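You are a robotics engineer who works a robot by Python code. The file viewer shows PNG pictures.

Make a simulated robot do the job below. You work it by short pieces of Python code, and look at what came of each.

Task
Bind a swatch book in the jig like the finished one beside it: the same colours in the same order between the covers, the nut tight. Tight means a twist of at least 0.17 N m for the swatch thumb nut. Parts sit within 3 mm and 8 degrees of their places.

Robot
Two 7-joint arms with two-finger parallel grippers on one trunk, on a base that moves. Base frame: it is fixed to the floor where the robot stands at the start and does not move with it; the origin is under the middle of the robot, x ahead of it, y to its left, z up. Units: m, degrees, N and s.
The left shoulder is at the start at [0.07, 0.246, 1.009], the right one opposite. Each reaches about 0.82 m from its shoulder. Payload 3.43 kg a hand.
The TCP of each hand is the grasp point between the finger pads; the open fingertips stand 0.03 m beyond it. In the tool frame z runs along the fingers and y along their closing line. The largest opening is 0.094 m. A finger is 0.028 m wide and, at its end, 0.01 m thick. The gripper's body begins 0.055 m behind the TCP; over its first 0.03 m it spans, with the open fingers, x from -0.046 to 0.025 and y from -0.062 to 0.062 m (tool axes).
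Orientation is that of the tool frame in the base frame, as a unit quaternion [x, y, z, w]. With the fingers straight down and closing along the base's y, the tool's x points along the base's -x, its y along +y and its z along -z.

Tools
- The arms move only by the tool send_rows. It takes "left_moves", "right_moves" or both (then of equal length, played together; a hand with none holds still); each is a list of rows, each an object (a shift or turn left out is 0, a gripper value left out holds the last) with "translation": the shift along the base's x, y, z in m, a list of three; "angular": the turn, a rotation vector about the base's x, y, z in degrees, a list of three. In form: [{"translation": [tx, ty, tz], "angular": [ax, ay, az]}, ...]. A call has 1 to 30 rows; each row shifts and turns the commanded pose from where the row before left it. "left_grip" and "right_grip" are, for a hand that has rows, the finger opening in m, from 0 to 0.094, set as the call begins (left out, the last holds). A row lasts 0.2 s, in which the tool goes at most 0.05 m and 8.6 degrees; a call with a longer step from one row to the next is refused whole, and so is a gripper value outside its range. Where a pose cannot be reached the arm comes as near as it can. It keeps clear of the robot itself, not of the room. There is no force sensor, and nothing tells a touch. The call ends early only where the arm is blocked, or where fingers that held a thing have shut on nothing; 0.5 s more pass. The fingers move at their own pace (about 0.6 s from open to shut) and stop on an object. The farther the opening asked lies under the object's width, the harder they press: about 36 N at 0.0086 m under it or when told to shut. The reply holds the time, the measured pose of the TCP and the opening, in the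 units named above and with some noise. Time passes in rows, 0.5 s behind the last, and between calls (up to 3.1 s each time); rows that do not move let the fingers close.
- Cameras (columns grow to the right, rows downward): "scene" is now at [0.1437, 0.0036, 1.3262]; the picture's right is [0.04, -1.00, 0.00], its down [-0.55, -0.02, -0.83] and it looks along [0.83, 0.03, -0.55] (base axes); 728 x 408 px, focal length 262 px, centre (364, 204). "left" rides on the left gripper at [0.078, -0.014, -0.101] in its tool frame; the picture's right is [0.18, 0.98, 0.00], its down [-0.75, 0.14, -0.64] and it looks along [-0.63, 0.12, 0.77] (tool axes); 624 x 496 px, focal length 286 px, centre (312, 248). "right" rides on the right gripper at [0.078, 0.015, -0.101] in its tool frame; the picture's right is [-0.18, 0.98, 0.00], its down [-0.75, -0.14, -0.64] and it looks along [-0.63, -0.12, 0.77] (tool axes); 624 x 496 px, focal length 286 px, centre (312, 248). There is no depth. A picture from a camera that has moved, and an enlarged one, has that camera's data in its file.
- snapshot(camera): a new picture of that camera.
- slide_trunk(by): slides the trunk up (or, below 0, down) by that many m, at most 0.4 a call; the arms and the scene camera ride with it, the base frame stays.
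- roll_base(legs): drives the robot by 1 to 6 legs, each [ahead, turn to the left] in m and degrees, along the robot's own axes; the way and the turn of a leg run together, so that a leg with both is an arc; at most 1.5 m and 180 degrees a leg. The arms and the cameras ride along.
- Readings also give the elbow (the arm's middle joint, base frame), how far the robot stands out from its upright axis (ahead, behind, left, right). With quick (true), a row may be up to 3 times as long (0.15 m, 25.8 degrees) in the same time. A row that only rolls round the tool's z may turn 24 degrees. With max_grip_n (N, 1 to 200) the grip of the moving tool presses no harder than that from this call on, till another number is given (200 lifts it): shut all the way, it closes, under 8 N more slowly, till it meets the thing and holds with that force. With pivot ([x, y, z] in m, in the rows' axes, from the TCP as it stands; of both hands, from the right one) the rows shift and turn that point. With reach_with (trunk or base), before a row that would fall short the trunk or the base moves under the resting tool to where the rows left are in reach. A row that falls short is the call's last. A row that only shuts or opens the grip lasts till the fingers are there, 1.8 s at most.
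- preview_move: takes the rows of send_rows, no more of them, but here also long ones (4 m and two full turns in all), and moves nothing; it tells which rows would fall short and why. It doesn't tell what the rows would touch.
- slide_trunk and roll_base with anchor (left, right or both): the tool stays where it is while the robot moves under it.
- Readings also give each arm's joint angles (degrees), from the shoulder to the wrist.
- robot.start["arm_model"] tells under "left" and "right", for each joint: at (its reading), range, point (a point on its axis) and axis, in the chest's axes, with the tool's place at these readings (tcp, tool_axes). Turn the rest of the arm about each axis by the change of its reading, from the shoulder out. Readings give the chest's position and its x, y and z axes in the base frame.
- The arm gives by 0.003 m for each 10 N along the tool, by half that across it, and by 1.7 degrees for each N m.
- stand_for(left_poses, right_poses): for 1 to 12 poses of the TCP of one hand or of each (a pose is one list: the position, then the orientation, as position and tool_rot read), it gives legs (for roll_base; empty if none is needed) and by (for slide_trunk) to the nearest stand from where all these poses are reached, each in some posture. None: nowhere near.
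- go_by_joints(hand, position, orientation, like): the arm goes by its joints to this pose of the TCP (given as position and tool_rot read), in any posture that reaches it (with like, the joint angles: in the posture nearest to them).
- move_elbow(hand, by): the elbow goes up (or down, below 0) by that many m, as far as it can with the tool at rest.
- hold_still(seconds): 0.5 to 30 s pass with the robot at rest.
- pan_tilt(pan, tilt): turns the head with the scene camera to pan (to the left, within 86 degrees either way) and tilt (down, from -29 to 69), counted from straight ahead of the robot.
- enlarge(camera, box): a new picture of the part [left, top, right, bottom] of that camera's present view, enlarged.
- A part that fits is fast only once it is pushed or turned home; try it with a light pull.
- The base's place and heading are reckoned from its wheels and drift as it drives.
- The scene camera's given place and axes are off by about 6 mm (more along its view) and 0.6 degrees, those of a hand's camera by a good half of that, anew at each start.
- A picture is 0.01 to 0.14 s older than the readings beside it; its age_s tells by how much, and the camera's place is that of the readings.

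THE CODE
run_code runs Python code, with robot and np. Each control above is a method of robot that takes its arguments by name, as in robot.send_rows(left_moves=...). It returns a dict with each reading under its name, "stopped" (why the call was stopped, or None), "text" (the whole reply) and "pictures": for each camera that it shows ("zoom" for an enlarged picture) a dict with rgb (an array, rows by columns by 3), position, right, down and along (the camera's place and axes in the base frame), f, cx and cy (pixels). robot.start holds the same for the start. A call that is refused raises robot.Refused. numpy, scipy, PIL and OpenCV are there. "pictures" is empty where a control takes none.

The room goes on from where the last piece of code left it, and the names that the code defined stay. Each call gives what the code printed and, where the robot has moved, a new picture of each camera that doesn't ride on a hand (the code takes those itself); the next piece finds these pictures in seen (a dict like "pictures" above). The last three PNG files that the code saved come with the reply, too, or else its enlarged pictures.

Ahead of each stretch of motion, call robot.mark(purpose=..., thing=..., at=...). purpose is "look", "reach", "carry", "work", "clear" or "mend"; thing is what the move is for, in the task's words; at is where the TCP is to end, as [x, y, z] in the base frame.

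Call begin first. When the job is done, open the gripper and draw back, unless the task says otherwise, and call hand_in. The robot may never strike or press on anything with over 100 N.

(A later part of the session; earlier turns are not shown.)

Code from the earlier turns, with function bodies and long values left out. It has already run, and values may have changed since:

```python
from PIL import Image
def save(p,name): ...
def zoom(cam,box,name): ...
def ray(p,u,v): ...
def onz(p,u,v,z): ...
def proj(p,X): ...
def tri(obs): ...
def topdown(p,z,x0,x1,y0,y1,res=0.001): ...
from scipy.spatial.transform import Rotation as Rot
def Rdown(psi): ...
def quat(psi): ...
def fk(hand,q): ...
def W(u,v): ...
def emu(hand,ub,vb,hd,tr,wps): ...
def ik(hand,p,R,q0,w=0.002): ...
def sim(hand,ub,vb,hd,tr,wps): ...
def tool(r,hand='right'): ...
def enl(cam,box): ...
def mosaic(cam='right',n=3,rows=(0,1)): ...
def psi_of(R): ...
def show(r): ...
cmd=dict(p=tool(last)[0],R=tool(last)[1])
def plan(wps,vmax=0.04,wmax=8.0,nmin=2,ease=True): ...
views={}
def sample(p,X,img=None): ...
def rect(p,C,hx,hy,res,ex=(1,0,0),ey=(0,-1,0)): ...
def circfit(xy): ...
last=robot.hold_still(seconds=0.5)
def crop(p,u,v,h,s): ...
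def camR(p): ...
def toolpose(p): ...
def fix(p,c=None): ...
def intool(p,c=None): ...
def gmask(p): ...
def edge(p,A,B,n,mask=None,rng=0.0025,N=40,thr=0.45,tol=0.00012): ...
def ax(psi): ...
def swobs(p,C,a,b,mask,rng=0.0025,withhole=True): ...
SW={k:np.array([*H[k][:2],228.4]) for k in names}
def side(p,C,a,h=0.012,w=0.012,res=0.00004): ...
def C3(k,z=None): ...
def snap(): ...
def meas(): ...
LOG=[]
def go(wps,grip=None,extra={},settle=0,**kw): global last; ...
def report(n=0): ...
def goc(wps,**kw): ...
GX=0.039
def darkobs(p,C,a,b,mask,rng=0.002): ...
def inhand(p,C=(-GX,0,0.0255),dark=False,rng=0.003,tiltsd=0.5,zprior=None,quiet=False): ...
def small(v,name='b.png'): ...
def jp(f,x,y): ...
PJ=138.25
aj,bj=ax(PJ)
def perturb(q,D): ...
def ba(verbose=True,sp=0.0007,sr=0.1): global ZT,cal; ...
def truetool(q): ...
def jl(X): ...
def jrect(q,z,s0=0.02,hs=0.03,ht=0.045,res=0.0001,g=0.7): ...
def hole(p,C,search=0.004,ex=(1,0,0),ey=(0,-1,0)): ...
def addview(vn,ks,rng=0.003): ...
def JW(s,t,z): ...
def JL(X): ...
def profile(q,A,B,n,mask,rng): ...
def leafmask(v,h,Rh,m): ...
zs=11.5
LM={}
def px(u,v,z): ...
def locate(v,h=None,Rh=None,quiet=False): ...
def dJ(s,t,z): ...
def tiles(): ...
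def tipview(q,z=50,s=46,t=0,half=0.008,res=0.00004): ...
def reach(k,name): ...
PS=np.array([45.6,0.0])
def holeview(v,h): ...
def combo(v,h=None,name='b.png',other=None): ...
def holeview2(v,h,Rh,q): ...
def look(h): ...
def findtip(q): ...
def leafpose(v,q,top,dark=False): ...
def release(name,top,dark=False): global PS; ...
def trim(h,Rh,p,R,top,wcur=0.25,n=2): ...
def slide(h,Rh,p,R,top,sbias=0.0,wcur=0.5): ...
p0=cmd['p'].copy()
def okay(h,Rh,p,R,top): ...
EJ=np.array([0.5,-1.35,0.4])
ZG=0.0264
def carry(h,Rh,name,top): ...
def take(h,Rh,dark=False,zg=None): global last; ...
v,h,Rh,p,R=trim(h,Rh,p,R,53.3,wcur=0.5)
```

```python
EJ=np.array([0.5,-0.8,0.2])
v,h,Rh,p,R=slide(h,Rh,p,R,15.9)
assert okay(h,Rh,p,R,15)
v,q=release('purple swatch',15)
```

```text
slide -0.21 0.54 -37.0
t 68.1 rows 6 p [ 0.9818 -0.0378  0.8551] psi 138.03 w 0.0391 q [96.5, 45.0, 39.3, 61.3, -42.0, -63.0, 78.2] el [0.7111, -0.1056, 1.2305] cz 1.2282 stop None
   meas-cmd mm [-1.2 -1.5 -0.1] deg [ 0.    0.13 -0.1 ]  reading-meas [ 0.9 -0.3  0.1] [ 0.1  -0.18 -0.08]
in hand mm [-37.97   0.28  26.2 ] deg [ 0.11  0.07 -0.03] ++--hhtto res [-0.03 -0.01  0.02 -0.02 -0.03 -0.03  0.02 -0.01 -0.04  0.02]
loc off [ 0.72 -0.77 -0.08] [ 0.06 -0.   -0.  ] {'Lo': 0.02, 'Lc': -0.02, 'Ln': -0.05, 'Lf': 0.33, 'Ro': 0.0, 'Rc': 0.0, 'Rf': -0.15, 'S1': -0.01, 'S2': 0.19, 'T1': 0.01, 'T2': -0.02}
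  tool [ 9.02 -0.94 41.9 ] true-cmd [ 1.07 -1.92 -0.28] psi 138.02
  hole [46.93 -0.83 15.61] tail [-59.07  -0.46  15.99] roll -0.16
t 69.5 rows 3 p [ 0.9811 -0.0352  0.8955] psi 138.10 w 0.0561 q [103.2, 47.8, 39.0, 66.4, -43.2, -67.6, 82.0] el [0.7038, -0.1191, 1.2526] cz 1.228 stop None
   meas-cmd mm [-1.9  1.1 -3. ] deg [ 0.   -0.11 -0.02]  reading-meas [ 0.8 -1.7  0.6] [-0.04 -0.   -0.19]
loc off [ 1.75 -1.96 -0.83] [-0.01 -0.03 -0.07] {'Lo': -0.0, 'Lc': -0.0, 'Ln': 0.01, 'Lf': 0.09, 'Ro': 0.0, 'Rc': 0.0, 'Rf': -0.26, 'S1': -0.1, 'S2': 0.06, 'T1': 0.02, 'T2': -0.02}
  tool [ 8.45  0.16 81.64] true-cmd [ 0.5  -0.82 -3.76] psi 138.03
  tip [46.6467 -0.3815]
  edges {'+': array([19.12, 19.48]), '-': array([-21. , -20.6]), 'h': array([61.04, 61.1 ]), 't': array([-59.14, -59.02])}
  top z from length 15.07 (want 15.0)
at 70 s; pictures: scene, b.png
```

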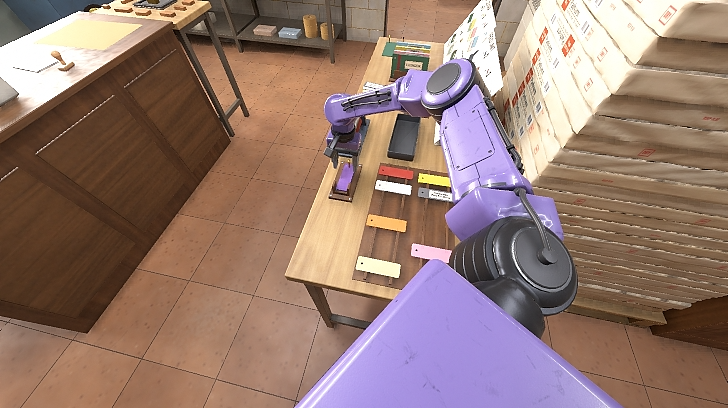

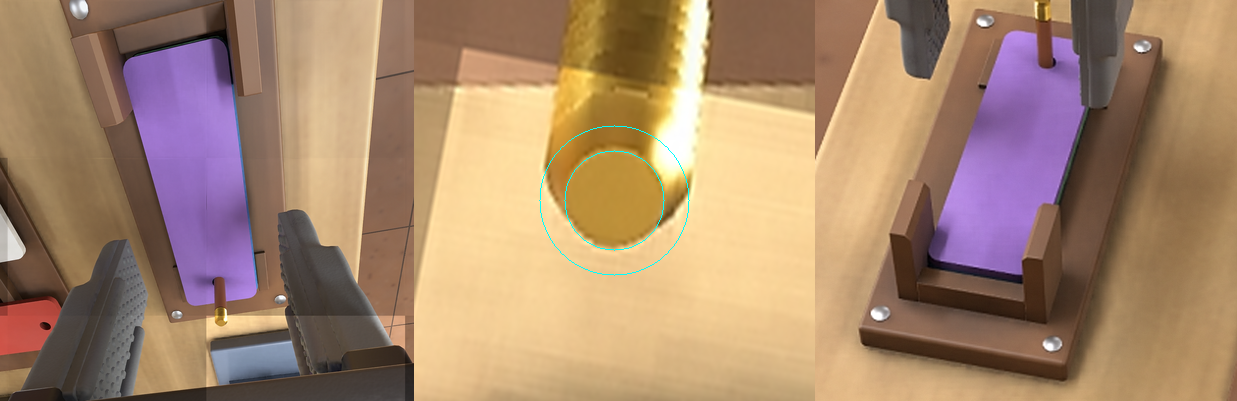

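```python
EJ=np.array([0.7,-1.3,0.2])
def release(name,top,dark=False):
    global PS
    p0=cmd['p'].copy(); up=np.r_[p0[:2],0.8985]
    robot.mark(purpose='clear',thing=name,at=up.tolist())
    go([(p0+dJ(0,0,0.7),cmd['R'],1),(up-[0,0,0.003],cmd['R'],2 if top<30 else 1),(up,cmd['R'],1)],grip=0.056,ease=False)
    v=tiles(); p,R,q=locate(v); t=findtip(q); print('  tip',t)
    if np.abs(t-[46,0]).max()<1.2: PS=t
    leafpose(v,q,top,dark); views['rel_'+name]=v
    z=enl('scene',[321,160,373,205])['rgb']; z=np.array(Image.fromarray(z[:,150:580].astype(np.uint8)).resize((422,401)))
    combo(v,None,other=np.hstack([tipview(q,s=PS[0],t=PS[1]),z]),name='a.png'); return v,q
def fetch(k,top):
    name=k+' swatch'
    v,h,Rh=reach(k,name); v,h,Rh=take(h,Rh)
    v,h,Rh,p,R=carry(h,Rh,name,top)
    return trim(h,Rh,p,R,53.3,wcur=0.5)
v,h,Rh,p,R=fetch('red',19)
```

```text
t 72.6 rows 13 p [ 0.9237 -0.1937  0.8549] psi 227.48 w 0.0561 q [97.6, 69.9, 45.3, 68.5, -53.4, -66.1, -22.1] el [0.6361, -0.202, 1.2234] cz 1.2281 stop None
   meas-cmd mm [ 1.9  0.3 -0.6] deg [ 0.01 -0.23 -0.15]  reading-meas [-0.5 -0.   1.5] [ 0.09  0.02 -0.09]
in hand mm [-37.65   0.17  39.47] deg [-0.02  0.16 -0.27] ++--hhtto res [ 0.   -0.    0.01  0.   -0.03 -0.01  0.01 -0.01 -0.02  0.01]
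t 73.4 rows 3 p [ 0.9235 -0.1955  0.8419] psi 227.91 w 0.0561 q [95.1, 68.4, 45.2, 66.8, -52.4, -63.7, -24.3] el [0.6413, -0.1984, 1.2149] cz 1.2281 stop None
   meas-cmd mm [ 2.3 -1.1 -0.5] deg [-0.04 -0.2   0.02]  reading-meas [-2.4  1.3  1.7] [ 0.13 -0.01 -0.01]
in hand mm [-38.09   0.    25.64] deg [-0.06  0.15  0.31] ++--hhtto res [-0.02 -0.    0.    0.   -0.02 -0.    0.01 -0.01 -0.01  0.01]
t 75.0 rows 0 p [ 0.9231 -0.1953  0.8415] psi 227.90 w 0.0389 q [95.0, 68.4, 45.1, 66.8, -52.3, -63.6, -24.3] el [0.6413, -0.1984, 1.2149] cz 1.2281 stop None
   meas-cmd mm [ 1.9 -0.9 -1. ] deg [-0.04 -0.17  0.  ]  reading-meas [-2.4  1.2  1.6] [ 0.02 -0.09  0.01]
in hand mm [-38.19   0.02  24.7 ] deg [-0.12  0.18  0.32] ++--hhtto res [-0.01 -0.   -0.01 -0.   -0.01 -0.01  0.02 -0.01 -0.01 -0.  ]
t 78.5 rows 15 p [ 0.981  -0.0358  0.8931] psi 138.51 w 0.0389 q [103.2, 47.6, 38.3, 66.4, -42.7, -66.9, 81.0] el [0.705, -0.1189, 1.2524] cz 1.2279 stop None
   meas-cmd mm [-1.8  0.4 -0.5] deg [0.32 0.04 0.01]  reading-meas [ 1.2 -0.1  0.8] [-0.17  0.02 -0.09]
in hand mm [-38.19   0.03  24.69] deg [-0.2   0.12  0.3 ] ++--hhtto res [-0.    0.01 -0.01  0.01  0.01  0.02  0.01 -0.01  0.02 -0.  ]
loc off [ 0.95 -1.51 -0.1 ] [-0.05  0.05  0.  ] {'Lo': 0.0, 'Lc': 0.0, 'Ln': -0.0, 'Lf': -0.0, 'Ro': -0.01, 'Rc': -0.01, 'Rf': 0.0, 'S1': 0.01, 'S2': -0.01, 'T1': 0.03, 'T2': -0.01}
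  tool [ 7.84 -0.6  79.88] true-cmd [ 0.08 -1.51 -0.62] psi 138.51
  hole [45.92 -0.34 55.03] tail [-60.08  -0.28  55.72] roll 0.34
t 79.1 rows 2 p [ 0.9818 -0.0367  0.8918] psi 138.54 w 0.0389 q [102.8, 47.5, 38.4, 65.9, -42.4, -66.9, 80.6] el [0.706, -0.1159, 1.2523] cz 1.2279 stop None
   meas-cmd mm [-1.2 -0.1  0.3] deg [0.19 0.12 0.01]  reading-meas [ 1.6 -0.4  0.5] [ 0.11  0.02 -0.13]
in hand mm [-38.19   0.03  24.68] deg [-0.33  0.12  0.29] ++--hhtto res [-0.    0.02 -0.    0.02  0.02  0.03  0.   -0.02  0.03 -0.  ]
loc off [ 0.77 -1.1   0.15] [ 0.01 -0.02  0.04] {'Lo': -0.0, 'Lc': -0.0, 'Ln': -0.0, 'Lf': 0.0, 'Ro': 0.0, 'Rc': 0.0, 'Rf': 0.0, 'S1': -0.02, 'S2': 0.02, 'T1': -0.0, 'T2': -0.01}
  tool [ 8.65 -0.36 78.81] true-cmd [ 0.48 -1.1   0.45] psi 138.58
  hole [46.76 -0.07 53.99] tail [-59.24  -0.14  54.59] roll 0.41
at 79 s; pictures: scene, b.png
```

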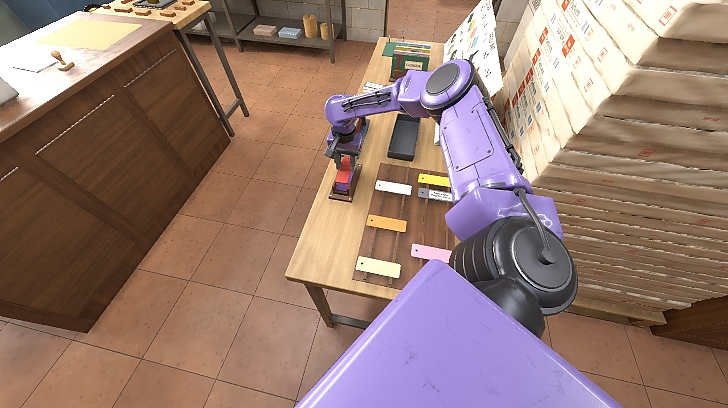

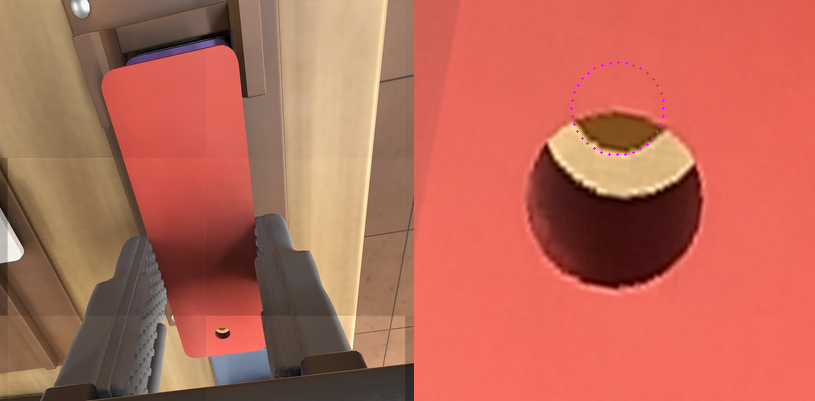

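```python
def finish(k,top,h,Rh,p,R):
    v,h,Rh,p,R=slide(h,Rh,p,R,top+max(0.8,26.3-h[2]*1000))
    assert okay(h,Rh,p,R,top)
    return release(k+' swatch',top)
SW['pink']=SW['green']+(SW['green']-SW['purple'])
vv=views['pre_green']; qq=intool(vv)
hp,Rp=inhand(vv,(-0.041,0.0726,0.0383),rng=0.004,tiltsd=0.2); hg,Rg=inhand(vv,(-0.041,0.0006,0.0383),tiltsd=0.2)
d=Rg.T@(hp-hg); a,b=ax(SW['green'][2]); SW['pink']=np.r_[(C3('green')+d[0]*a+d[1]*b)[:2],SW['green'][2]-np.degrees((Rg.T@Rp)[1,0])]; print(SW['pink'])
v,q=finish('red',19,h,Rh,p,R)
v,h,Rh,p,R=fetch('pink',23)
```

```text
in hand mm [-1829.88    74.61    38.3 ] deg [-0.   -0.   -0.07]  res []
in hand mm [-41.17   0.59  38.39] deg [-0.08  0.14 -0.16] ++--hhtto res [-0.    0.01  0.01  0.02 -0.01  0.02  0.   -0.01  0.    0.01]
[  1.8295   1.2504 228.2462]
slide -0.22 -0.21 -33.25
t 80.6 rows 6 p [ 0.9821 -0.0351  0.8579] psi 138.52 w 0.0389 q [96.2, 45.9, 41.3, 61.9, -43.5, -64.0, 78.7] el [0.7081, -0.1068, 1.2298] cz 1.229 stop None
   meas-cmd mm [-0.6  1.6 -0.3] deg [ 0.17  0.05 -0.01]  reading-meas [ 0.8 -0.   0.7] [-0.03  0.02  0.  ]
in hand mm [-38.2    0.01  24.69] deg [-0.09  0.08  0.29] ++--hhtto res [ 0.05 -0.03 -0.03 -0.    0.01 -0.01  0.02 -0.01 -0.   -0.02]
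loc off [ 0.12 -1.47  0.43] [ 0.03 -0.01  0.01] {'Lo': 0.02, 'Lc': -0.02, 'Ln': -0.04, 'Lf': 0.14, 'Ro': 0.0, 'Rc': 0.0, 'Rf': -0.28, 'S1': 0.02, 'S2': 0.02, 'T1': 0.04, 'T2': -0.04}
  tool [ 7.49  0.34 45.23] true-cmd [-0.46 -0.2   0.12] psi 138.53
  hole [45.62  0.59 20.43] tail [-60.38   0.6   20.89] roll 0.21
t 82.2 rows 4 p [ 0.9809 -0.0345  0.8967] psi 138.52 w 0.0559 q [103.5, 48.2, 39.0, 67.1, -43.4, -67.6, 81.7] el [0.7029, -0.1231, 1.2556] cz 1.229 stop None
   meas-cmd mm [-1.8  2.2 -1.8] deg [ 0.24  0.09 -0.02]  reading-meas [ 0.9 -1.9  1.5] [-0.06  0.09  0.01]
loc off [-0.07 -2.61  0.36] [ 0.01 -0.01 -0.01] {'Lo': 0.07, 'Lc': -0.11, 'Ln': -0.03, 'Lf': 0.13, 'Ro': 0.02, 'Rc': -0.01, 'Rf': -0.21, 'S1': 0.01, 'S2': 0.01, 'T1': 0.04, 'T2': -0.05}
  tool [ 6.83 -1.   83.97] true-cmd [-1.12 -1.53 -1.43] psi 138.51
  tip [46.3999 -0.0157]
  edges {'+': array([20.63, 20.56]), '-': array([-19.56, -19.63]), 'h': array([59.92, 59.93]), 't': array([-60.31, -60.3 ])}
  top z from length 19.18 (want 19.0)
Traceback (most recent call last):
  File "code49", line 11, in <module>
    v,h,Rh,p,R=fetch('pink',23)
               ~~~~~^^^^^^^^^^^
  File "code48", line 15, in fetch
    v,h,Rh=reach(k,name); v,h,Rh=take(h,Rh)
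           ~~~~~^^^^^^^^
  File "code34", line 12, in reach
    go([(np.r_[(p0+0.3*(G-p0))[:2],zt],Rdown(ps0+0.3*(ps-ps0))),(np.r_[(p0+0.96*(G-p0))[:2],G[2]+0.028],Rdown(ps0+0.97*(ps-ps0))),(G+[0,0,0.012],Rdown(ps),1.2)],grip=0.056)
    ~~^^^^^^^^^^^^^^^^^^^^^^^^^^^^^^^^^^^^^^^^^^^^^^^^^^^^^^^^^^^^^^^^^^^^^^^^^^^^^^^^^^^^^^^^^^^^^^^^^^^^^^^^^^^^^^^^^^^^^^^^^^^^^^^^^^^^^^^^^^^^^^^^^^^^^^^^^^^^^^^^^^^^^^
  File "code22", line 8, in go
    rows=plan(wps,**kw)+[{'translation':[0,0,0]}]*settle; assert len(rows)<=30,len(rows)
                                                                 ^^^^^^^^^^^^^
AssertionError: 38
at 82 s; pictures: scene, b.png, a.png
```

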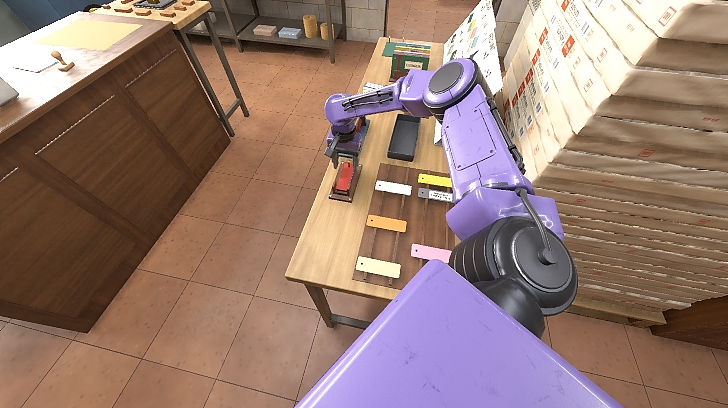

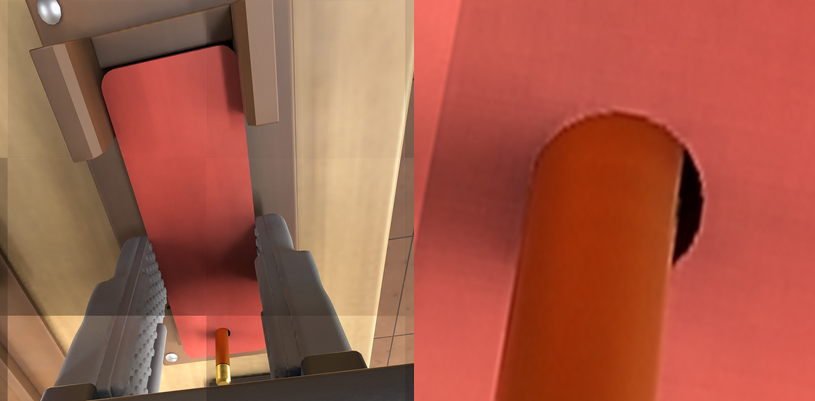

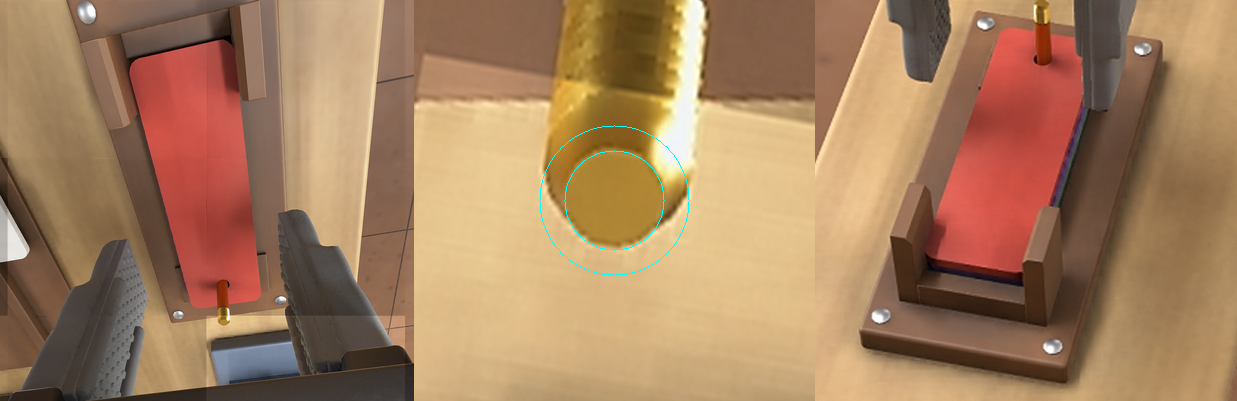

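```python
SW['pink']=SW['green']+(SW['green']-SW['purple'])
print(SW['pink'],hole(qq,(-0.041,0.0726,0.0383),0.004,(1,0,0),(0,1,0)))
_inhand=inhand
def inhand(p,C=(-GX,0,0.0255),**kw):
    h,Rh=_inhand(p,C,**kw)
    assert np.abs(h-np.array(C)).max()<0.006 and np.degrees(Rot.from_matrix(Rh).magnitude())<6,'fit far from guess'
    return h,Rh
assert np.linalg.norm(SW['pink'][:2]-[0.638,-0.084])<0.004
EJ=np.array([0.5,-1.0,0.2])
v,h,Rh,p,R=fetch('pink',23)
```

```text
[  0.6381  -0.0841 228.331 ] (array([-0.041 ,  0.0726,  0.0383]), np.float64(0.003501680169951819), np.float64(0.018476658206161144))
t 85.3 rows 13 p [ 0.6132 -0.1102  0.855 ] psi 228.09 w 0.0559 q [100.0, 135.2, 42.3, 138.7, -103.1, -83.4, 4.5] el [0.3285, -0.2357, 1.1714] cz 1.2286 stop None
   meas-cmd mm [ 1.1  3.1 -0.5] deg [-0.13 -0.22 -0.24]  reading-meas [-0.9 -0.   0.4] [ 0.12 -0.03 -0.04]
in hand mm [-35.96  -0.31  38.25] deg [-0.1   0.05 -0.3 ] ++--hhtto res [-0.02 -0.   -0.    0.01 -0.01  0.02  0.03 -0.02 -0.    0.01]
t 86.1 rows 3 p [ 0.6102 -0.1156  0.8452] psi 228.41 w 0.0559 q [96.9, 132.3, 42.3, 137.2, -104.9, -78.3, 3.9] el [0.3392, -0.2476, 1.1851] cz 1.2282 stop None
   meas-cmd mm [-0.6 -0.4  1.5] deg [-0.1  -0.09 -0.22]  reading-meas [ 0.9  1.5 -0.4] [-0.06 -0.11  0.11]
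in hand mm [-39.93  -0.22  27.41] deg [-0.08  0.06  0.18] ++--hhtto res [-0.    0.    0.01  0.01 -0.01  0.02  0.   -0.01  0.01  0.01]
t 86.6 rows 2 p [ 0.6111 -0.1148  0.8441] psi 228.52 w 0.0559 q [96.9, 132.2, 42.0, 137.1, -105.1, -78.1, 3.9] el [0.343, -0.2438, 1.1843] cz 1.2282 stop None
   meas-cmd mm [0.2 0.5 1.2] deg [-0.09 -0.25  0.06]  reading-meas [-1.4  0.2 -0.1] [-0.07  0.06  0.  ]
in hand mm [-40.45  -0.42  26.34] deg [-0.1   0.05  0.19] ++--hhtto res [-0.    0.    0.02  0.01 -0.01  0.03  0.01 -0.01  0.01  0.01]
t 88.0 rows 0 p [ 0.6121 -0.1147  0.8429] psi 228.59 w 0.039 q [97.0, 132.0, 42.0, 136.8, -105.0, -78.0, 3.8] el [0.3417, -0.245, 1.1843] cz 1.2282 stop None
   meas-cmd mm [1.2 0.6 0. ] deg [-0.02 -0.23  0.13]  reading-meas [0.6 0.3 0.4] [-0.14  0.03 -0.07]
in hand mm [-40.23   0.09  25.78] deg [-0.14  0.09  0.21] ++--hhtto res [ 0.    0.    0.01  0.01  0.    0.01  0.01 -0.01  0.01  0.01]
t 91.5 rows 15 p [ 0.9811 -0.0325  0.8924] psi 138.36 w 0.039 q [95.9, 51.8, 52.7, 66.5, -51.8, -73.2, 86.5] el [0.694, -0.1318, 1.2325] cz 1.2294 stop None
   meas-cmd mm [-0.2  2.4 -2.3] deg [-0.22  0.12 -0.14]  reading-meas [ 1.4 -1.2  1.7] [ 0.   -0.03 -0.05]
in hand mm [-40.2    0.1   25.84] deg [-0.2   0.08  0.17] ++--hhtto res [-0.    0.01  0.    0.01  0.01  0.01  0.01 -0.01  0.01  0.  ]
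loc off [ 0.76 -2.41  0.79] [ 0.02  0.01 -0.04] {'Lo': -0.0, 'Lc': -0.0, 'Ln': 0.0, 'Lf': -0.0, 'Ro': 0.01, 'Rf': -0.02, 'S1': 0.02, 'S2': 0.0, 'T1': -0.0, 'T2': -0.0}
  tool [ 6.12  1.22 80.06] true-cmd [ 0.45  0.33 -1.51] psi 138.32
  hole [46.34  1.27 54.25] tail [-59.66   1.45  54.32] roll -0.04
t 92.0 rows 2 p [ 0.9801 -0.0351  0.8922] psi 138.31 w 0.039 q [95.8, 52.0, 52.6, 66.6, -51.9, -73.1, 86.2] el [0.6958, -0.1302, 1.2307] cz 1.2294 stop None
   meas-cmd mm [-0.8  0.2 -0.6] deg [-0.16  0.09 -0.28]  reading-meas [ 1.8 -0.9 -0.4] [-0.06 -0.01 -0.  ]
in hand mm [-40.2    0.11  25.84] deg [-0.18  0.07  0.17] ++--hhtto res [-0.    0.01 -0.    0.01  0.01  0.01  0.01 -0.01  0.01  0.  ]
loc off [ 1.05 -1.33 -0.33] [-0.    0.03  0.05] {'Lo': -0.0, 'Lc': -0.0, 'Ln': 0.0, 'Lf': -0.02, 'Ro': -0.0, 'Rc': -0.0, 'Rf': -0.0, 'S1': 0.0, 'S2': 0.02, 'T1': 0.02, 'T2': -0.01}
  tool [ 6.63 -0.35 78.8 ] true-cmd [ 0.93 -0.58 -0.97] psi 138.36
  hole [46.84 -0.25 52.97] tail [-59.16  -0.15  53.07] roll -0.02
at 92 s; pictures: scene, b.png
```

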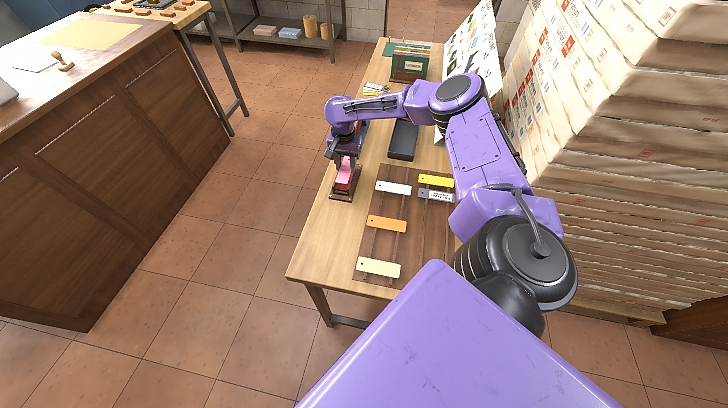

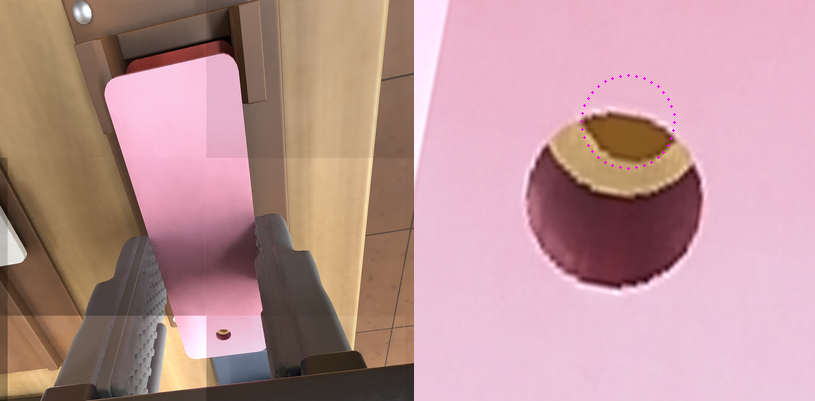

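```python
def report(n=0):
    p,R=meas(); p2,R2=tool(last); r=last
    LOG.append(dict(cp=cmd['p'].copy(),cR=cmd['R'].copy(),p=p,R=R,p2=p2,R2=R2,q=r['right_joint angles'],chest=r['chest position'],t=r['time_s']))
    print('t',r['time_s'],'p',p,'psi %.1f'%psi_of(R),'w',r['right_gripper_width'],'err',np.round((p-cmd['p'])*1000,1),'el',np.round(r['right_elbow'],2),'stop',r['stopped'])
def carry(h,Rh,name,top,dark=False):
    T=JW(PS[0]+h[0]*1000-EJ[0],PS[1]-h[1]*1000-EJ[1]-0.3,56.8+h[2]*1000-EJ[2])
    robot.mark(purpose='carry',thing=name,at=JW(PS[0]+h[0]*1000,0,top+h[2]*1000+1).tolist())
    p0=cmd['p'].copy(); ps0=psi_of(cmd['R'])
    def wp(f,z,g,*e): return (np.r_[(p0+f*(T-p0))[:2],z],Rdown(ps0+g*(PJ+0.25-ps0)),*e)
    go([wp(0.01,p0[2]+0.018,0,1.3),wp(0.45,T[2]+0.015,0.48),wp(0.995,T[2]+0.012,1),wp(1,T[2],1,1.5)],settle=0)
    return look(h)
def take(h,Rh,dark=False,zg=None):
    global last
    zg=zg or ZG
    for it in range(3):
        d=cmd['R']@((h-[-GX,0,zg])*[0.4,0.6,1]); yaw=0.6*np.degrees(np.arctan2(Rh[1,0],Rh[0,0]))
        if it: d=cmd['R']@((h-[-GX,0,zg])*[0,0.7,0.8])
        go([(cmd['p']+d,Rdown(psi_of(cmd['R'])-yaw))],nmin=2 if it==0 else 1,settle=1)
        v=tiles(); h,Rh=inhand(v,(-GX,0,zg),tiltsd=0.2,dark=dark)
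        if zg-0.0018<h[2]<zg+0.0012 and abs(h[1])<0.002: break
    else: raise Exception('not there')
    last=robot.send_rows(right_moves=[{'translation':[0,0,0]}],right_grip=0.0,max_grip_n=25); report()
    v=tiles(); h,Rh=inhand(v,(h[0],0,h[2]-0.0005),tiltsd=0.5,dark=dark)
    assert 0.037<last['right_gripper_width']<0.0402
    return v,h,Rh
ZG=0.0263
v,q=finish('pink',23,h,Rh,p,R)
v,h,Rh,p,R=fetch('orange',27)
```

```text
slide -0.23 0.44 -29.75
t 93.4 p [ 0.98   -0.0331  0.8625] psi 138.4 w 0.039 err [-0.9  1.8 -0.6] el [ 0.7  -0.12  1.22] stop None
in hand mm [-40.2    0.08  25.81] deg [-0.21  0.12  0.18] ++--hhtto res [ 0.03 -0.04 -0.03 -0.02 -0.01 -0.04  0.01  0.   -0.03 -0.02]
loc off [ 1.12 -2.23  0.59] [ 0.01  0.01 -0.05] {'Lo': 0.03, 'Lc': -0.01, 'Ln': -0.05, 'Lf': 0.14, 'Ro': -0.01, 'Rc': -0.01, 'Rf': -0.05, 'S1': 0.03, 'S2': 0.0, 'T1': 0.02, 'T2': -0.01}
  tool [ 5.85  0.42 49.95] true-cmd [ 0.37 -0.25 -0.06] psi 138.38
  hole [46.07  0.5  24.17] tail [-59.93   0.6   24.32] roll 0.02
t 94.9 p [ 0.9823 -0.0356  0.8967] psi 138.4 w 0.0562 err [ 1.4 -0.7 -1.8] el [ 0.7  -0.13  1.24] stop None
loc off [ 0.1  -1.13 -0.4 ] [ 0.02 -0.02 -0.05] {'Lo': -0.01, 'Lc': 0.01, 'Ln': -0.0, 'Lf': 0.08, 'Ro': 0.0, 'Rc': 0.0, 'Rf': -0.26, 'S1': 0.0, 'S2': 0.01, 'T1': 0.03, 'T2': -0.03}
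  tool [ 7.78  0.3  83.18] true-cmd [ 2.3  -0.37 -2.22] psi 138.34
  tip [46.1408 -0.0296]
  edges {'+': array([20.24, 20.34]), '-': array([-19.86, -19.73]), 'h': array([59.99, 60.01]), 't': array([-60.04, -59.99])}
  top z from length 22.89 (want 23.0)
t 98.1 p [ 0.7621 -0.0535  0.8551] psi 228.2 w 0.0562 err [-0.3 -0.8 -0.3] el [ 0.55 -0.25  1.21] stop None
in hand mm [-39.31  -0.07  38.11] deg [-0.07  0.14 -0.2 ] ++--hhtto res [-0.    0.    0.02  0.01 -0.03  0.01  0.   -0.01 -0.01  0.02]
t 99.1 p [ 0.761  -0.0525  0.8431] psi 228.2 w 0.0562 err [-1.4  0.1 -0.5] el [ 0.56 -0.25  1.21] stop None
in hand mm [-38.86  -0.92  26.41] deg [-0.05  0.16 -0.14] ++--hhtto res [-0.    0.    0.02  0.01 -0.02  0.    0.01 -0.01 -0.01  0.01]
t 100.5 p [ 0.7614 -0.0529  0.8431] psi 228.2 w 0.0391 err [-1.1 -0.3 -0.5] el [ 0.56 -0.25  1.21] stop None
in hand mm [-39.12   0.22  25.5 ] deg [-0.08  0.17  0.03] ++--hhtto res [-0.   -0.    0.01 -0.   -0.01 -0.    0.01 -0.01 -0.01  0.01]
t 104.0 p [ 0.9801 -0.0351  0.8956] psi 138.3 w 0.0391 err [-1.5  0.7  0.4] el [ 0.69 -0.13  1.23] stop None
in hand mm [-39.09   0.23  25.51] deg [-0.13  0.14  0.01] ++--hhtto res [ 0.    0.    0.02  0.01  0.01  0.02  0.01 -0.02  0.02  0.01]
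loc off [ 1.35 -1.6   0.12] [ 0.01  0.03 -0.04] {'Lo': -0.0, 'Lc': -0.0, 'Ln': -0.0, 'Lf': -0.0, 'Ro': -0.0, 'Rc': -0.0, 'Rf': -0.01, 'S1': 0.02, 'S2': 0.0, 'T1': 0.0, 'T2': 0.01}
  tool [ 7.   -0.41 82.6 ] true-cmd [ 0.48 -0.86  0.5 ] psi 138.29
  hole [46.02 -0.2  56.99] tail [-59.98  -0.25  57.54] roll 0.03
t 105.0 p [ 0.9799 -0.0364  0.8926] psi 138.3 w 0.0391 err [-1.9 -0.7  0.9] el [ 0.7  -0.13  1.23] stop None
in hand mm [-39.08   0.23  25.51] deg [-0.12  0.14  0.02] ++--hhtto res [-0.01  0.01  0.02  0.01  0.    0.02  0.01 -0.02  0.01  0.01]
loc off [ 0.99 -0.92 -1.23] [-0.04 -0.02  0.03] {'Lo': 0.0, 'Lc': -0.0, 'Ln': 0.02, 'Lf': -0.0, 'Ro': -0.0, 'Rc': -0.0, 'Rf': 0.01, 'S1': -0.0, 'S2': -0.02, 'T1': 0.02, 'T2': -0.02}
  tool [ 7.11 -1.1  78.3 ] true-cmd [ 0.48 -1.8  -0.26] psi 138.37
  hole [46.08 -0.82 52.62] tail [-59.92  -1.02  53.35] roll 0.06
at 105 s; pictures: scene, a.png, b.png
```

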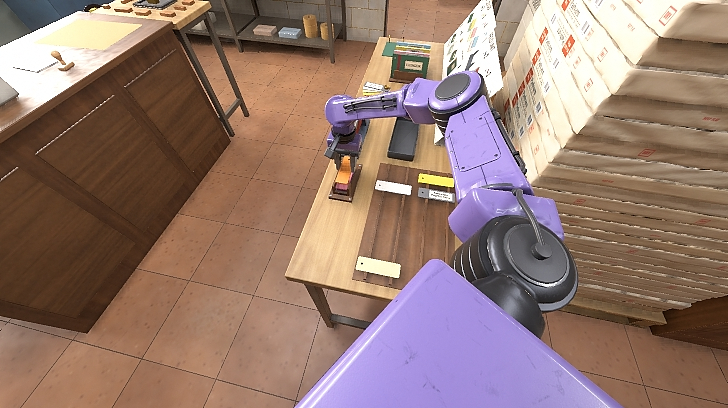

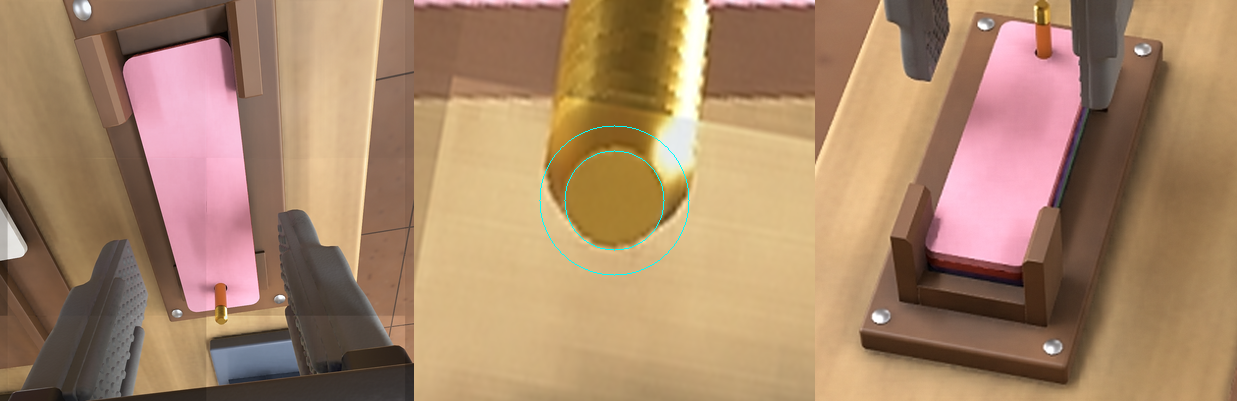

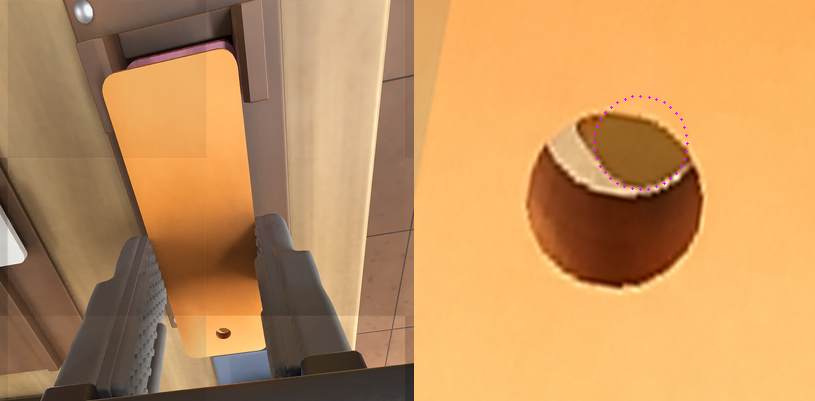

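```python
v,q=finish('orange',27,h,Rh,p,R)
v,h,Rh=reach('yellow','yellow swatch'); SY=robot.snapshot(camera='scene')['pictures']['scene']; save(SY,'c.png'); print(last['right_joint angles'],last['right_elbow'])
v,h,Rh=take(h,Rh)
v,h,Rh,p,R=carry(h,Rh,'yellow swatch',31)
v,h,Rh,p,R=trim(h,Rh,p,R,53.3,wcur=0.5)
```

```text
slide 0.05 0.39 -25.05
t 106.4 p [ 0.9796 -0.0347  0.8658] psi 138.3 w 0.0391 err [-2.5  0.7 -0.8] el [ 0.7  -0.12  1.22] stop None
in hand mm [-39.1    0.17  25.54] deg [-0.05  0.32  0.07] ++--hhtto res [ 0.01 -0.02 -0.05 -0.02 -0.01 -0.05  0.01  0.01 -0.05 -0.02]
loc off [ 2.02 -1.3   0.85] [0.02 0.07 0.03] {'Lo': 0.01, 'Lc': -0.01, 'Ln': -0.03, 'Lf': -0.01, 'Ro': -0.01, 'Rc': -0.0, 'Rf': -0.01, 'S1': 0.04, 'S2': 0.02, 'T1': 0.01, 'T2': 0.0}
  tool [ 6.63  0.26 53.51] true-cmd [-0.05 -0.83 -0.01] psi 138.32
  hole [45.65  0.44 27.84] tail [-60.35   0.44  28.75] roll -0.04
t 108.1 p [ 0.9802 -0.0358  0.8976] psi 138.3 w 0.0559 err [-1.9 -0.4 -0.9] el [ 0.7  -0.13  1.24] stop None
loc off [ 1.72 -1.29 -0.25] [ 0.01  0.03 -0.05] {'Lo': -0.02, 'Lc': 0.02, 'Ln': -0.03, 'Lf': 0.06, 'Ro': -0.01, 'Rc': -0.01, 'Rf': -0.25, 'S1': 0.02, 'S2': 0.02, 'T1': 0.04, 'T2': -0.02}
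  tool [ 7.56 -0.39 84.24] true-cmd [ 0.87 -1.48 -1.16] psi 138.25
  tip [46.1079 -0.2625]
  edges {'+': array([20.35, 20.4 ]), '-': array([-19.72, -19.63]), 'h': array([59.35, 59.37]), 't': array([-60.64, -60.6 ])}
  top z from length 26.84 (want 27.0)
t 111.3 p [ 0.8235 -0.2962  0.855 ] psi 229.0 w 0.0559 err [-0.5 -0.4 -0.4] el [ 0.53 -0.25  1.21] stop None
in hand mm [-38.28  -0.87  37.48] deg [-0.04 -0.07 -0.17] ++--hhtto res [-0.03  0.01  0.   -0.   -0.    0.02 -0.13  0.13  0.01  0.01]
[104.0, 94.0, 45.8, 78.1, -64.8, -70.7, -31.0] [0.5308, -0.2547, 1.2086]
t 112.3 p [ 0.8245 -0.2968  0.8456] psi 228.9 w 0.0559 err [ 0.4 -0.5  1.3] el [ 0.54 -0.26  1.21] stop None
in hand mm [-39.01   0.86  27.69] deg [-0.11  0.03 -0.2 ] ++--hhtto res [-0.    0.    0.01  0.01 -0.01  0.03  0.01 -0.02  0.01  0.01]
t 112.7 p [ 0.8231 -0.2983  0.8433] psi 228.8 w 0.0559 err [-0.6 -2.3  0.1] el [ 0.54 -0.26  1.21] stop None
in hand mm [-39.02   0.3   26.44] deg [-0.11  0.05 -0.19] ++--hhtto res [ 0.01  0.    0.01  0.01 -0.01  0.02  0.01 -0.01  0.01  0.01]
t 114.3 p [ 0.8233 -0.297   0.8425] psi 228.8 w 0.039 err [-0.4 -1.  -0.7] el [ 0.54 -0.26  1.21] stop None
in hand mm [-39.13   0.09  25.56] deg [-0.12  0.01  0.22] ++--hhtto res [ 0.   -0.    0.01 -0.01 -0.01 -0.   -0.2   0.2  -0.01  0.  ]
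t 117.8 p [ 0.9801 -0.0329  0.8948] psi 138.4 w 0.039 err [-1.4  2.9 -0.5] el [ 0.7  -0.13  1.24] stop None
in hand mm [-39.26   0.07  25.71] deg [-0.16  0.08  0.22] ++--hhtto res [-0.01  0.01  0.03  0.02  0.01  0.03  0.   -0.02  0.03  0.02]
loc off [ 1.87 -2.97  0.33] [0.07 0.16 0.03] {'Lo': -0.0, 'Lc': -0.02, 'Ln': -0.03, 'Lf': -0.03, 'Ro': 0.02, 'Rc': -0.0, 'Rf': -0.1, 'S1': 0.27, 'S2': 0.25, 'T1': 0.02, 'T2': -0.01}
  tool [ 6.61  0.57 81.83] true-cmd [ 0.13  0.22 -0.33] psi 138.40
  hole [45.7   0.68 55.86] tail [-60.3    0.8   56.71] roll -0.01
t 118.6 p [ 0.9804 -0.0352  0.8928] psi 138.4 w 0.039 err [-1.   1.   0.4] el [ 0.69 -0.13  1.23] stop None
in hand mm [-39.26   0.08  25.7 ] deg [-0.15  0.09  0.22] ++--hhtto res [-0.01  0.01  0.02  0.01  0.01  0.02  0.   -0.01  0.02  0.01]
loc off [ 0.83 -1.42 -0.47] [0.12 0.11 0.11] {'Lo': -0.0, 'Lc': -0.02, 'Ln': -0.03, 'Lf': -0.03, 'Ro': 0.02, 'Rc': 0.0, 'Rf': -0.08, 'S1': 0.24, 'S2': 0.24, 'T1': 0.03, 'T2': -0.03}
  tool [ 6.59 -0.25 79.03] true-cmd [-0.12 -0.25 -0.3 ] psi 138.47
  hole [45.64 -0.09 53.02] tail [-60.35  -0.1   54.04] roll -0.01
at 119 s; pictures: scene, a.png, c.png, b.png
```

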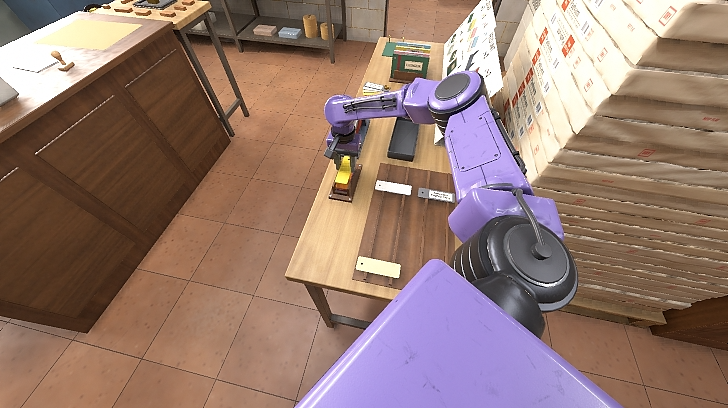

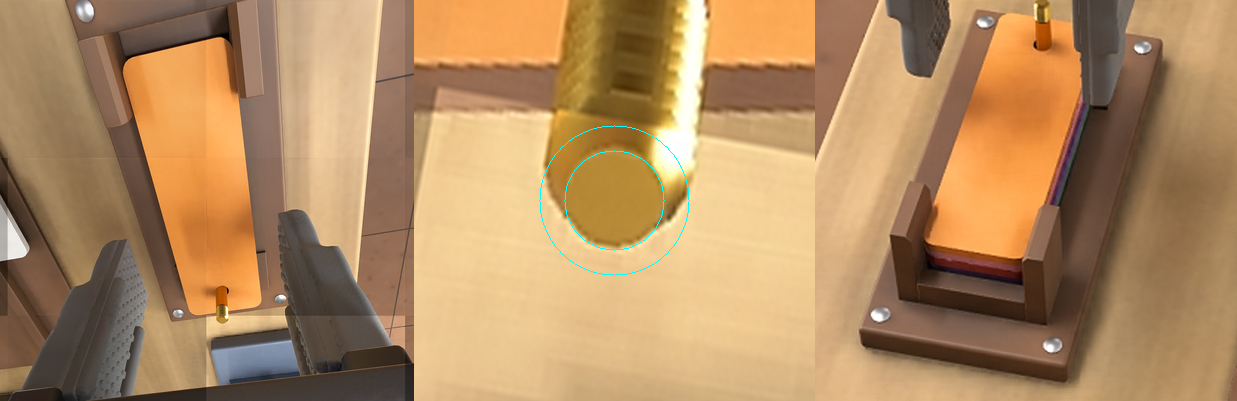

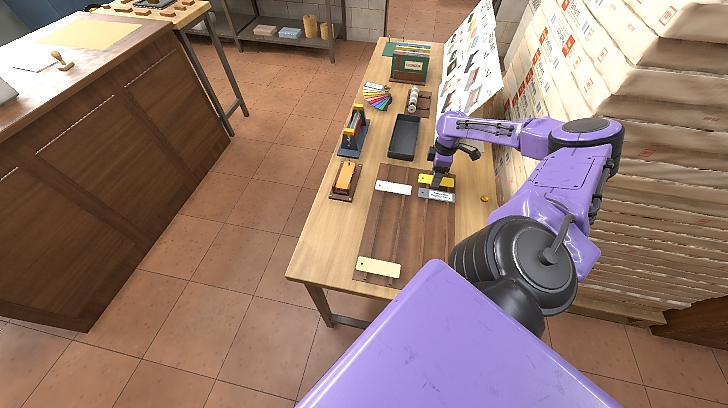

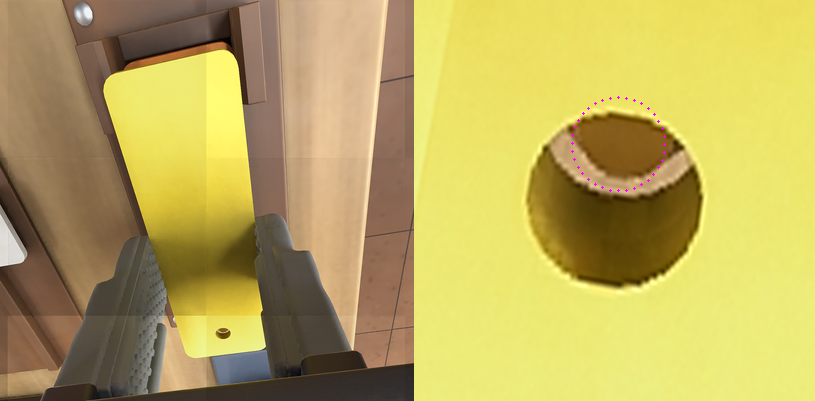

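```python
vv=views['rel_pink swatch']; _,_,qq=locate(vv,quiet=True); mk=gmask(vv)
for k,(t0_,t1_) in dict(S1=(-18,-2),S2=(-2,14)).items():
    A,B=JW(-68.6,t0_,zs),JW(-68.6,t1_,zs); ds,m,mid,cnt=profile(qq,A,B,-aj,mk,0.0006); d=ds[m.argmax()]; LM[k]=(A-d*aj,B-d*aj,-aj); print(k,d,m.max(),cnt)
p,R,q=locate(v,h,Rh)
EJ=np.array([0.3,-0.7,0.0]); ZG=0.0261
def take(h,Rh,dark=False,zg=None):
    global last
    zg=zg or ZG
    for it in range(3):
        d=cmd['R']@((h-[-GX,0,zg])*[0.4,0.5,1]); yaw=0.6*np.degrees(np.arctan2(Rh[1,0],Rh[0,0]))
        if it: d=cmd['R']@((h-[-GX,0,zg])*[0,0.7,0.8])
        go([(cmd['p']+d,Rdown(psi_of(cmd['R'])-yaw))],nmin=2 if it==0 else 1,settle=1)
        v=tiles(); h,Rh=inhand(v,(-GX,0,zg),tiltsd=0.2,dark=dark)
        if zg-0.0018<h[2]<zg+0.0016 and abs(h[1])<0.002: break
    else: raise Exception('not there')
    last=robot.send_rows(right_moves=[{'translation':[0,0,0]}],right_grip=0.0,max_grip_n=25); report()
    v=tiles(); h,Rh=inhand(v,(h[0],0,h[2]-0.0005),tiltsd=0.5,dark=dark)
    assert 0.037<last['right_gripper_width']<0.0402
    return v,h,Rh
v,q=finish('yellow',31,h,Rh,p,R)
v,h,Rh,p,R=fetch('cream',35)
```

```text
S1 -8e-05 0.025306374564949663 48
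S2 0.00032 0.02967154136564274 48
loc off [ 0.49 -1.12 -0.56] [-0.02 -0.05  0.05] {'Lo': 0.01, 'Lc': -0.01, 'Ln': 0.02, 'Lf': 0.0, 'Ro': 0.0, 'Rc': 0.0, 'Rf': 0.01, 'S1': -0.01, 'S2': -0.02, 'T1': 0.02, 'T2': -0.02}
  tool [ 6.5  -0.33 79.22] true-cmd [-0.2  -0.32 -0.11] psi 138.42
  hole [45.65 -0.2  53.36] tail [-60.35  -0.11  53.97] roll -0.01
slide 0.2 0.13 -21.62
t 119.9 p [ 0.9802 -0.0357  0.8702] psi 138.3 w 0.039 err [-1.4  0.6 -0.6] el [ 0.7  -0.12  1.22] stop None
in hand mm [-39.27   0.07  25.69] deg [-0.12  0.1   0.23] ++--hhtt res [-0.01  0.   -0.    0.    0.   -0.    0.01 -0.01]
loc off [ 1.48 -2.1   0.14] [-0.02 -0.06 -0.1 ] {'Lo': 0.0, 'Lc': -0.02, 'Ln': 0.02, 'Lf': 0.04, 'Ro': 0.01, 'Rc': 0.01, 'Rf': -0.18, 'S1': 0.1, 'S2': -0.28, 'T1': 0.05, 'T2': -0.05}
  tool [ 8.01 -1.05 57.3 ] true-cmd [ 1.1  -1.18 -0.42] psi 138.16
  hole [47.2  -1.06 31.5 ] tail [-58.79  -0.48  31.96] roll 0.07
t 121.3 p [ 0.9802 -0.0355  0.8975] psi 138.3 w 0.0563 err [-1.4  0.8 -1. ] el [ 0.69 -0.13  1.23] stop None
loc off [ 1.16 -2.12  0.39] [-0.02  0.01 -0.09] {'Lo': 0.11, 'Lc': -0.09, 'Ln': -0.01, 'Lf': 0.17, 'Ro': 0.01, 'Rc': -0.02, 'Rf': -0.22, 'S1': 0.0, 'S2': 0.01, 'T1': 0.04, 'T2': -0.02}
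  tool [ 7.58 -1.2  84.85] true-cmd [ 0.68 -1.33 -0.55] psi 138.18
  tip [46.7725 -0.5439]
  edges {'+': array([19.  , 19.53]), '-': array([-21.06, -20.54]), 'h': array([60.68, 61.2 ]), 't': array([-59.01, -58.85])}
  top z from length 30.71 (want 31.0)
t 124.4 p [0.6555 0.0418 0.8537] psi 228.2 w 0.0563 err [ 0.8 -1.2 -1.5] el [ 0.58 -0.24  1.21] stop None
in hand mm [-39.89   1.41  36.63] deg [-0.05  0.08 -0.21] ++--hhtto res [-0.    0.    0.02  0.01 -0.01  0.01  0.   -0.01  0.    0.01]
t 125.3 p [0.6554 0.043  0.843 ] psi 228.1 w 0.0563 err [ 1.  -0.7 -1.8] el [ 0.59 -0.23  1.21] stop None
in hand mm [-38.34   0.2   26.37] deg [-0.04  0.08 -0.1 ] ++--hhtto res [-0.01  0.    0.01  0.01 -0.01  0.01  0.01 -0.01 -0.    0.01]
t 126.5 p [0.6556 0.043  0.8426] psi 228.1 w 0.039 err [ 1.3 -0.8 -2.2] el [ 0.59 -0.23  1.21] stop None
in hand mm [-38.44   0.23  25.5 ] deg [-0.02  0.14  0.01] ++--hhtto res [-0.    0.01  0.01  0.01  0.    0.01  0.   -0.01  0.01  0.01]
t 130.0 p [ 0.9802 -0.0369  0.8959] psi 138.2 w 0.039 err [-1.9  0.5  0.5] el [ 0.69 -0.14  1.24] stop None
in hand mm [-38.38   0.22  25.55] deg [-0.03  0.14  0.01] ++--hhtto res [-0.    0.01 -0.    0.01  0.01  0.01  0.01 -0.02  0.01 -0.  ]
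loc off [ 1.27 -0.97  0.12] [ 0.   -0.01 -0.01] {'Lo': -0.0, 'Lc': -0.0, 'Ln': 0.02, 'Lf': -0.02, 'Ro': 0.0, 'Rc': 0.0, 'Rf': -0.0, 'S1': 0.01, 'S2': -0.01, 'T1': 0.0, 'T2': -0.0}
  tool [ 7.85 -1.15 82.89] true-cmd [-0.19 -0.77  0.59] psi 138.22
  hole [46.32 -0.98 57.48] tail [-59.68  -0.91  57.34] roll -0.04
t 130.8 p [ 0.9802 -0.0377  0.8905] psi 138.2 w 0.039 err [-2.3 -0.5 -1.1] el [ 0.7  -0.13  1.24] stop None
in hand mm [-38.38   0.22  25.55] deg [-0.01  0.14  0.01] ++--hhtto res [ 0.   -0.   -0.    0.01  0.01  0.01  0.01 -0.01  0.01 -0.  ]
loc off [ 1.64 -0.18  0.29] [ 0.02 -0.01  0.05] {'Lo': 0.0, 'Lc': -0.0, 'Ln': -0.02, 'Lf': 0.0, 'Ro': 0.0, 'Rc': 0.0, 'Rf': 0.0, 'S1': 0.02, 'S2': -0.01, 'T1': 0.01, 'T2': -0.01}
  tool [ 8.18 -0.82 77.63] true-cmd [-0.06 -0.82 -0.79] psi 138.22
  hole [46.68 -0.64 52.26] tail [-59.32  -0.57  52.01] roll -0.05
at 131 s; pictures: scene, a.png, b.png
```

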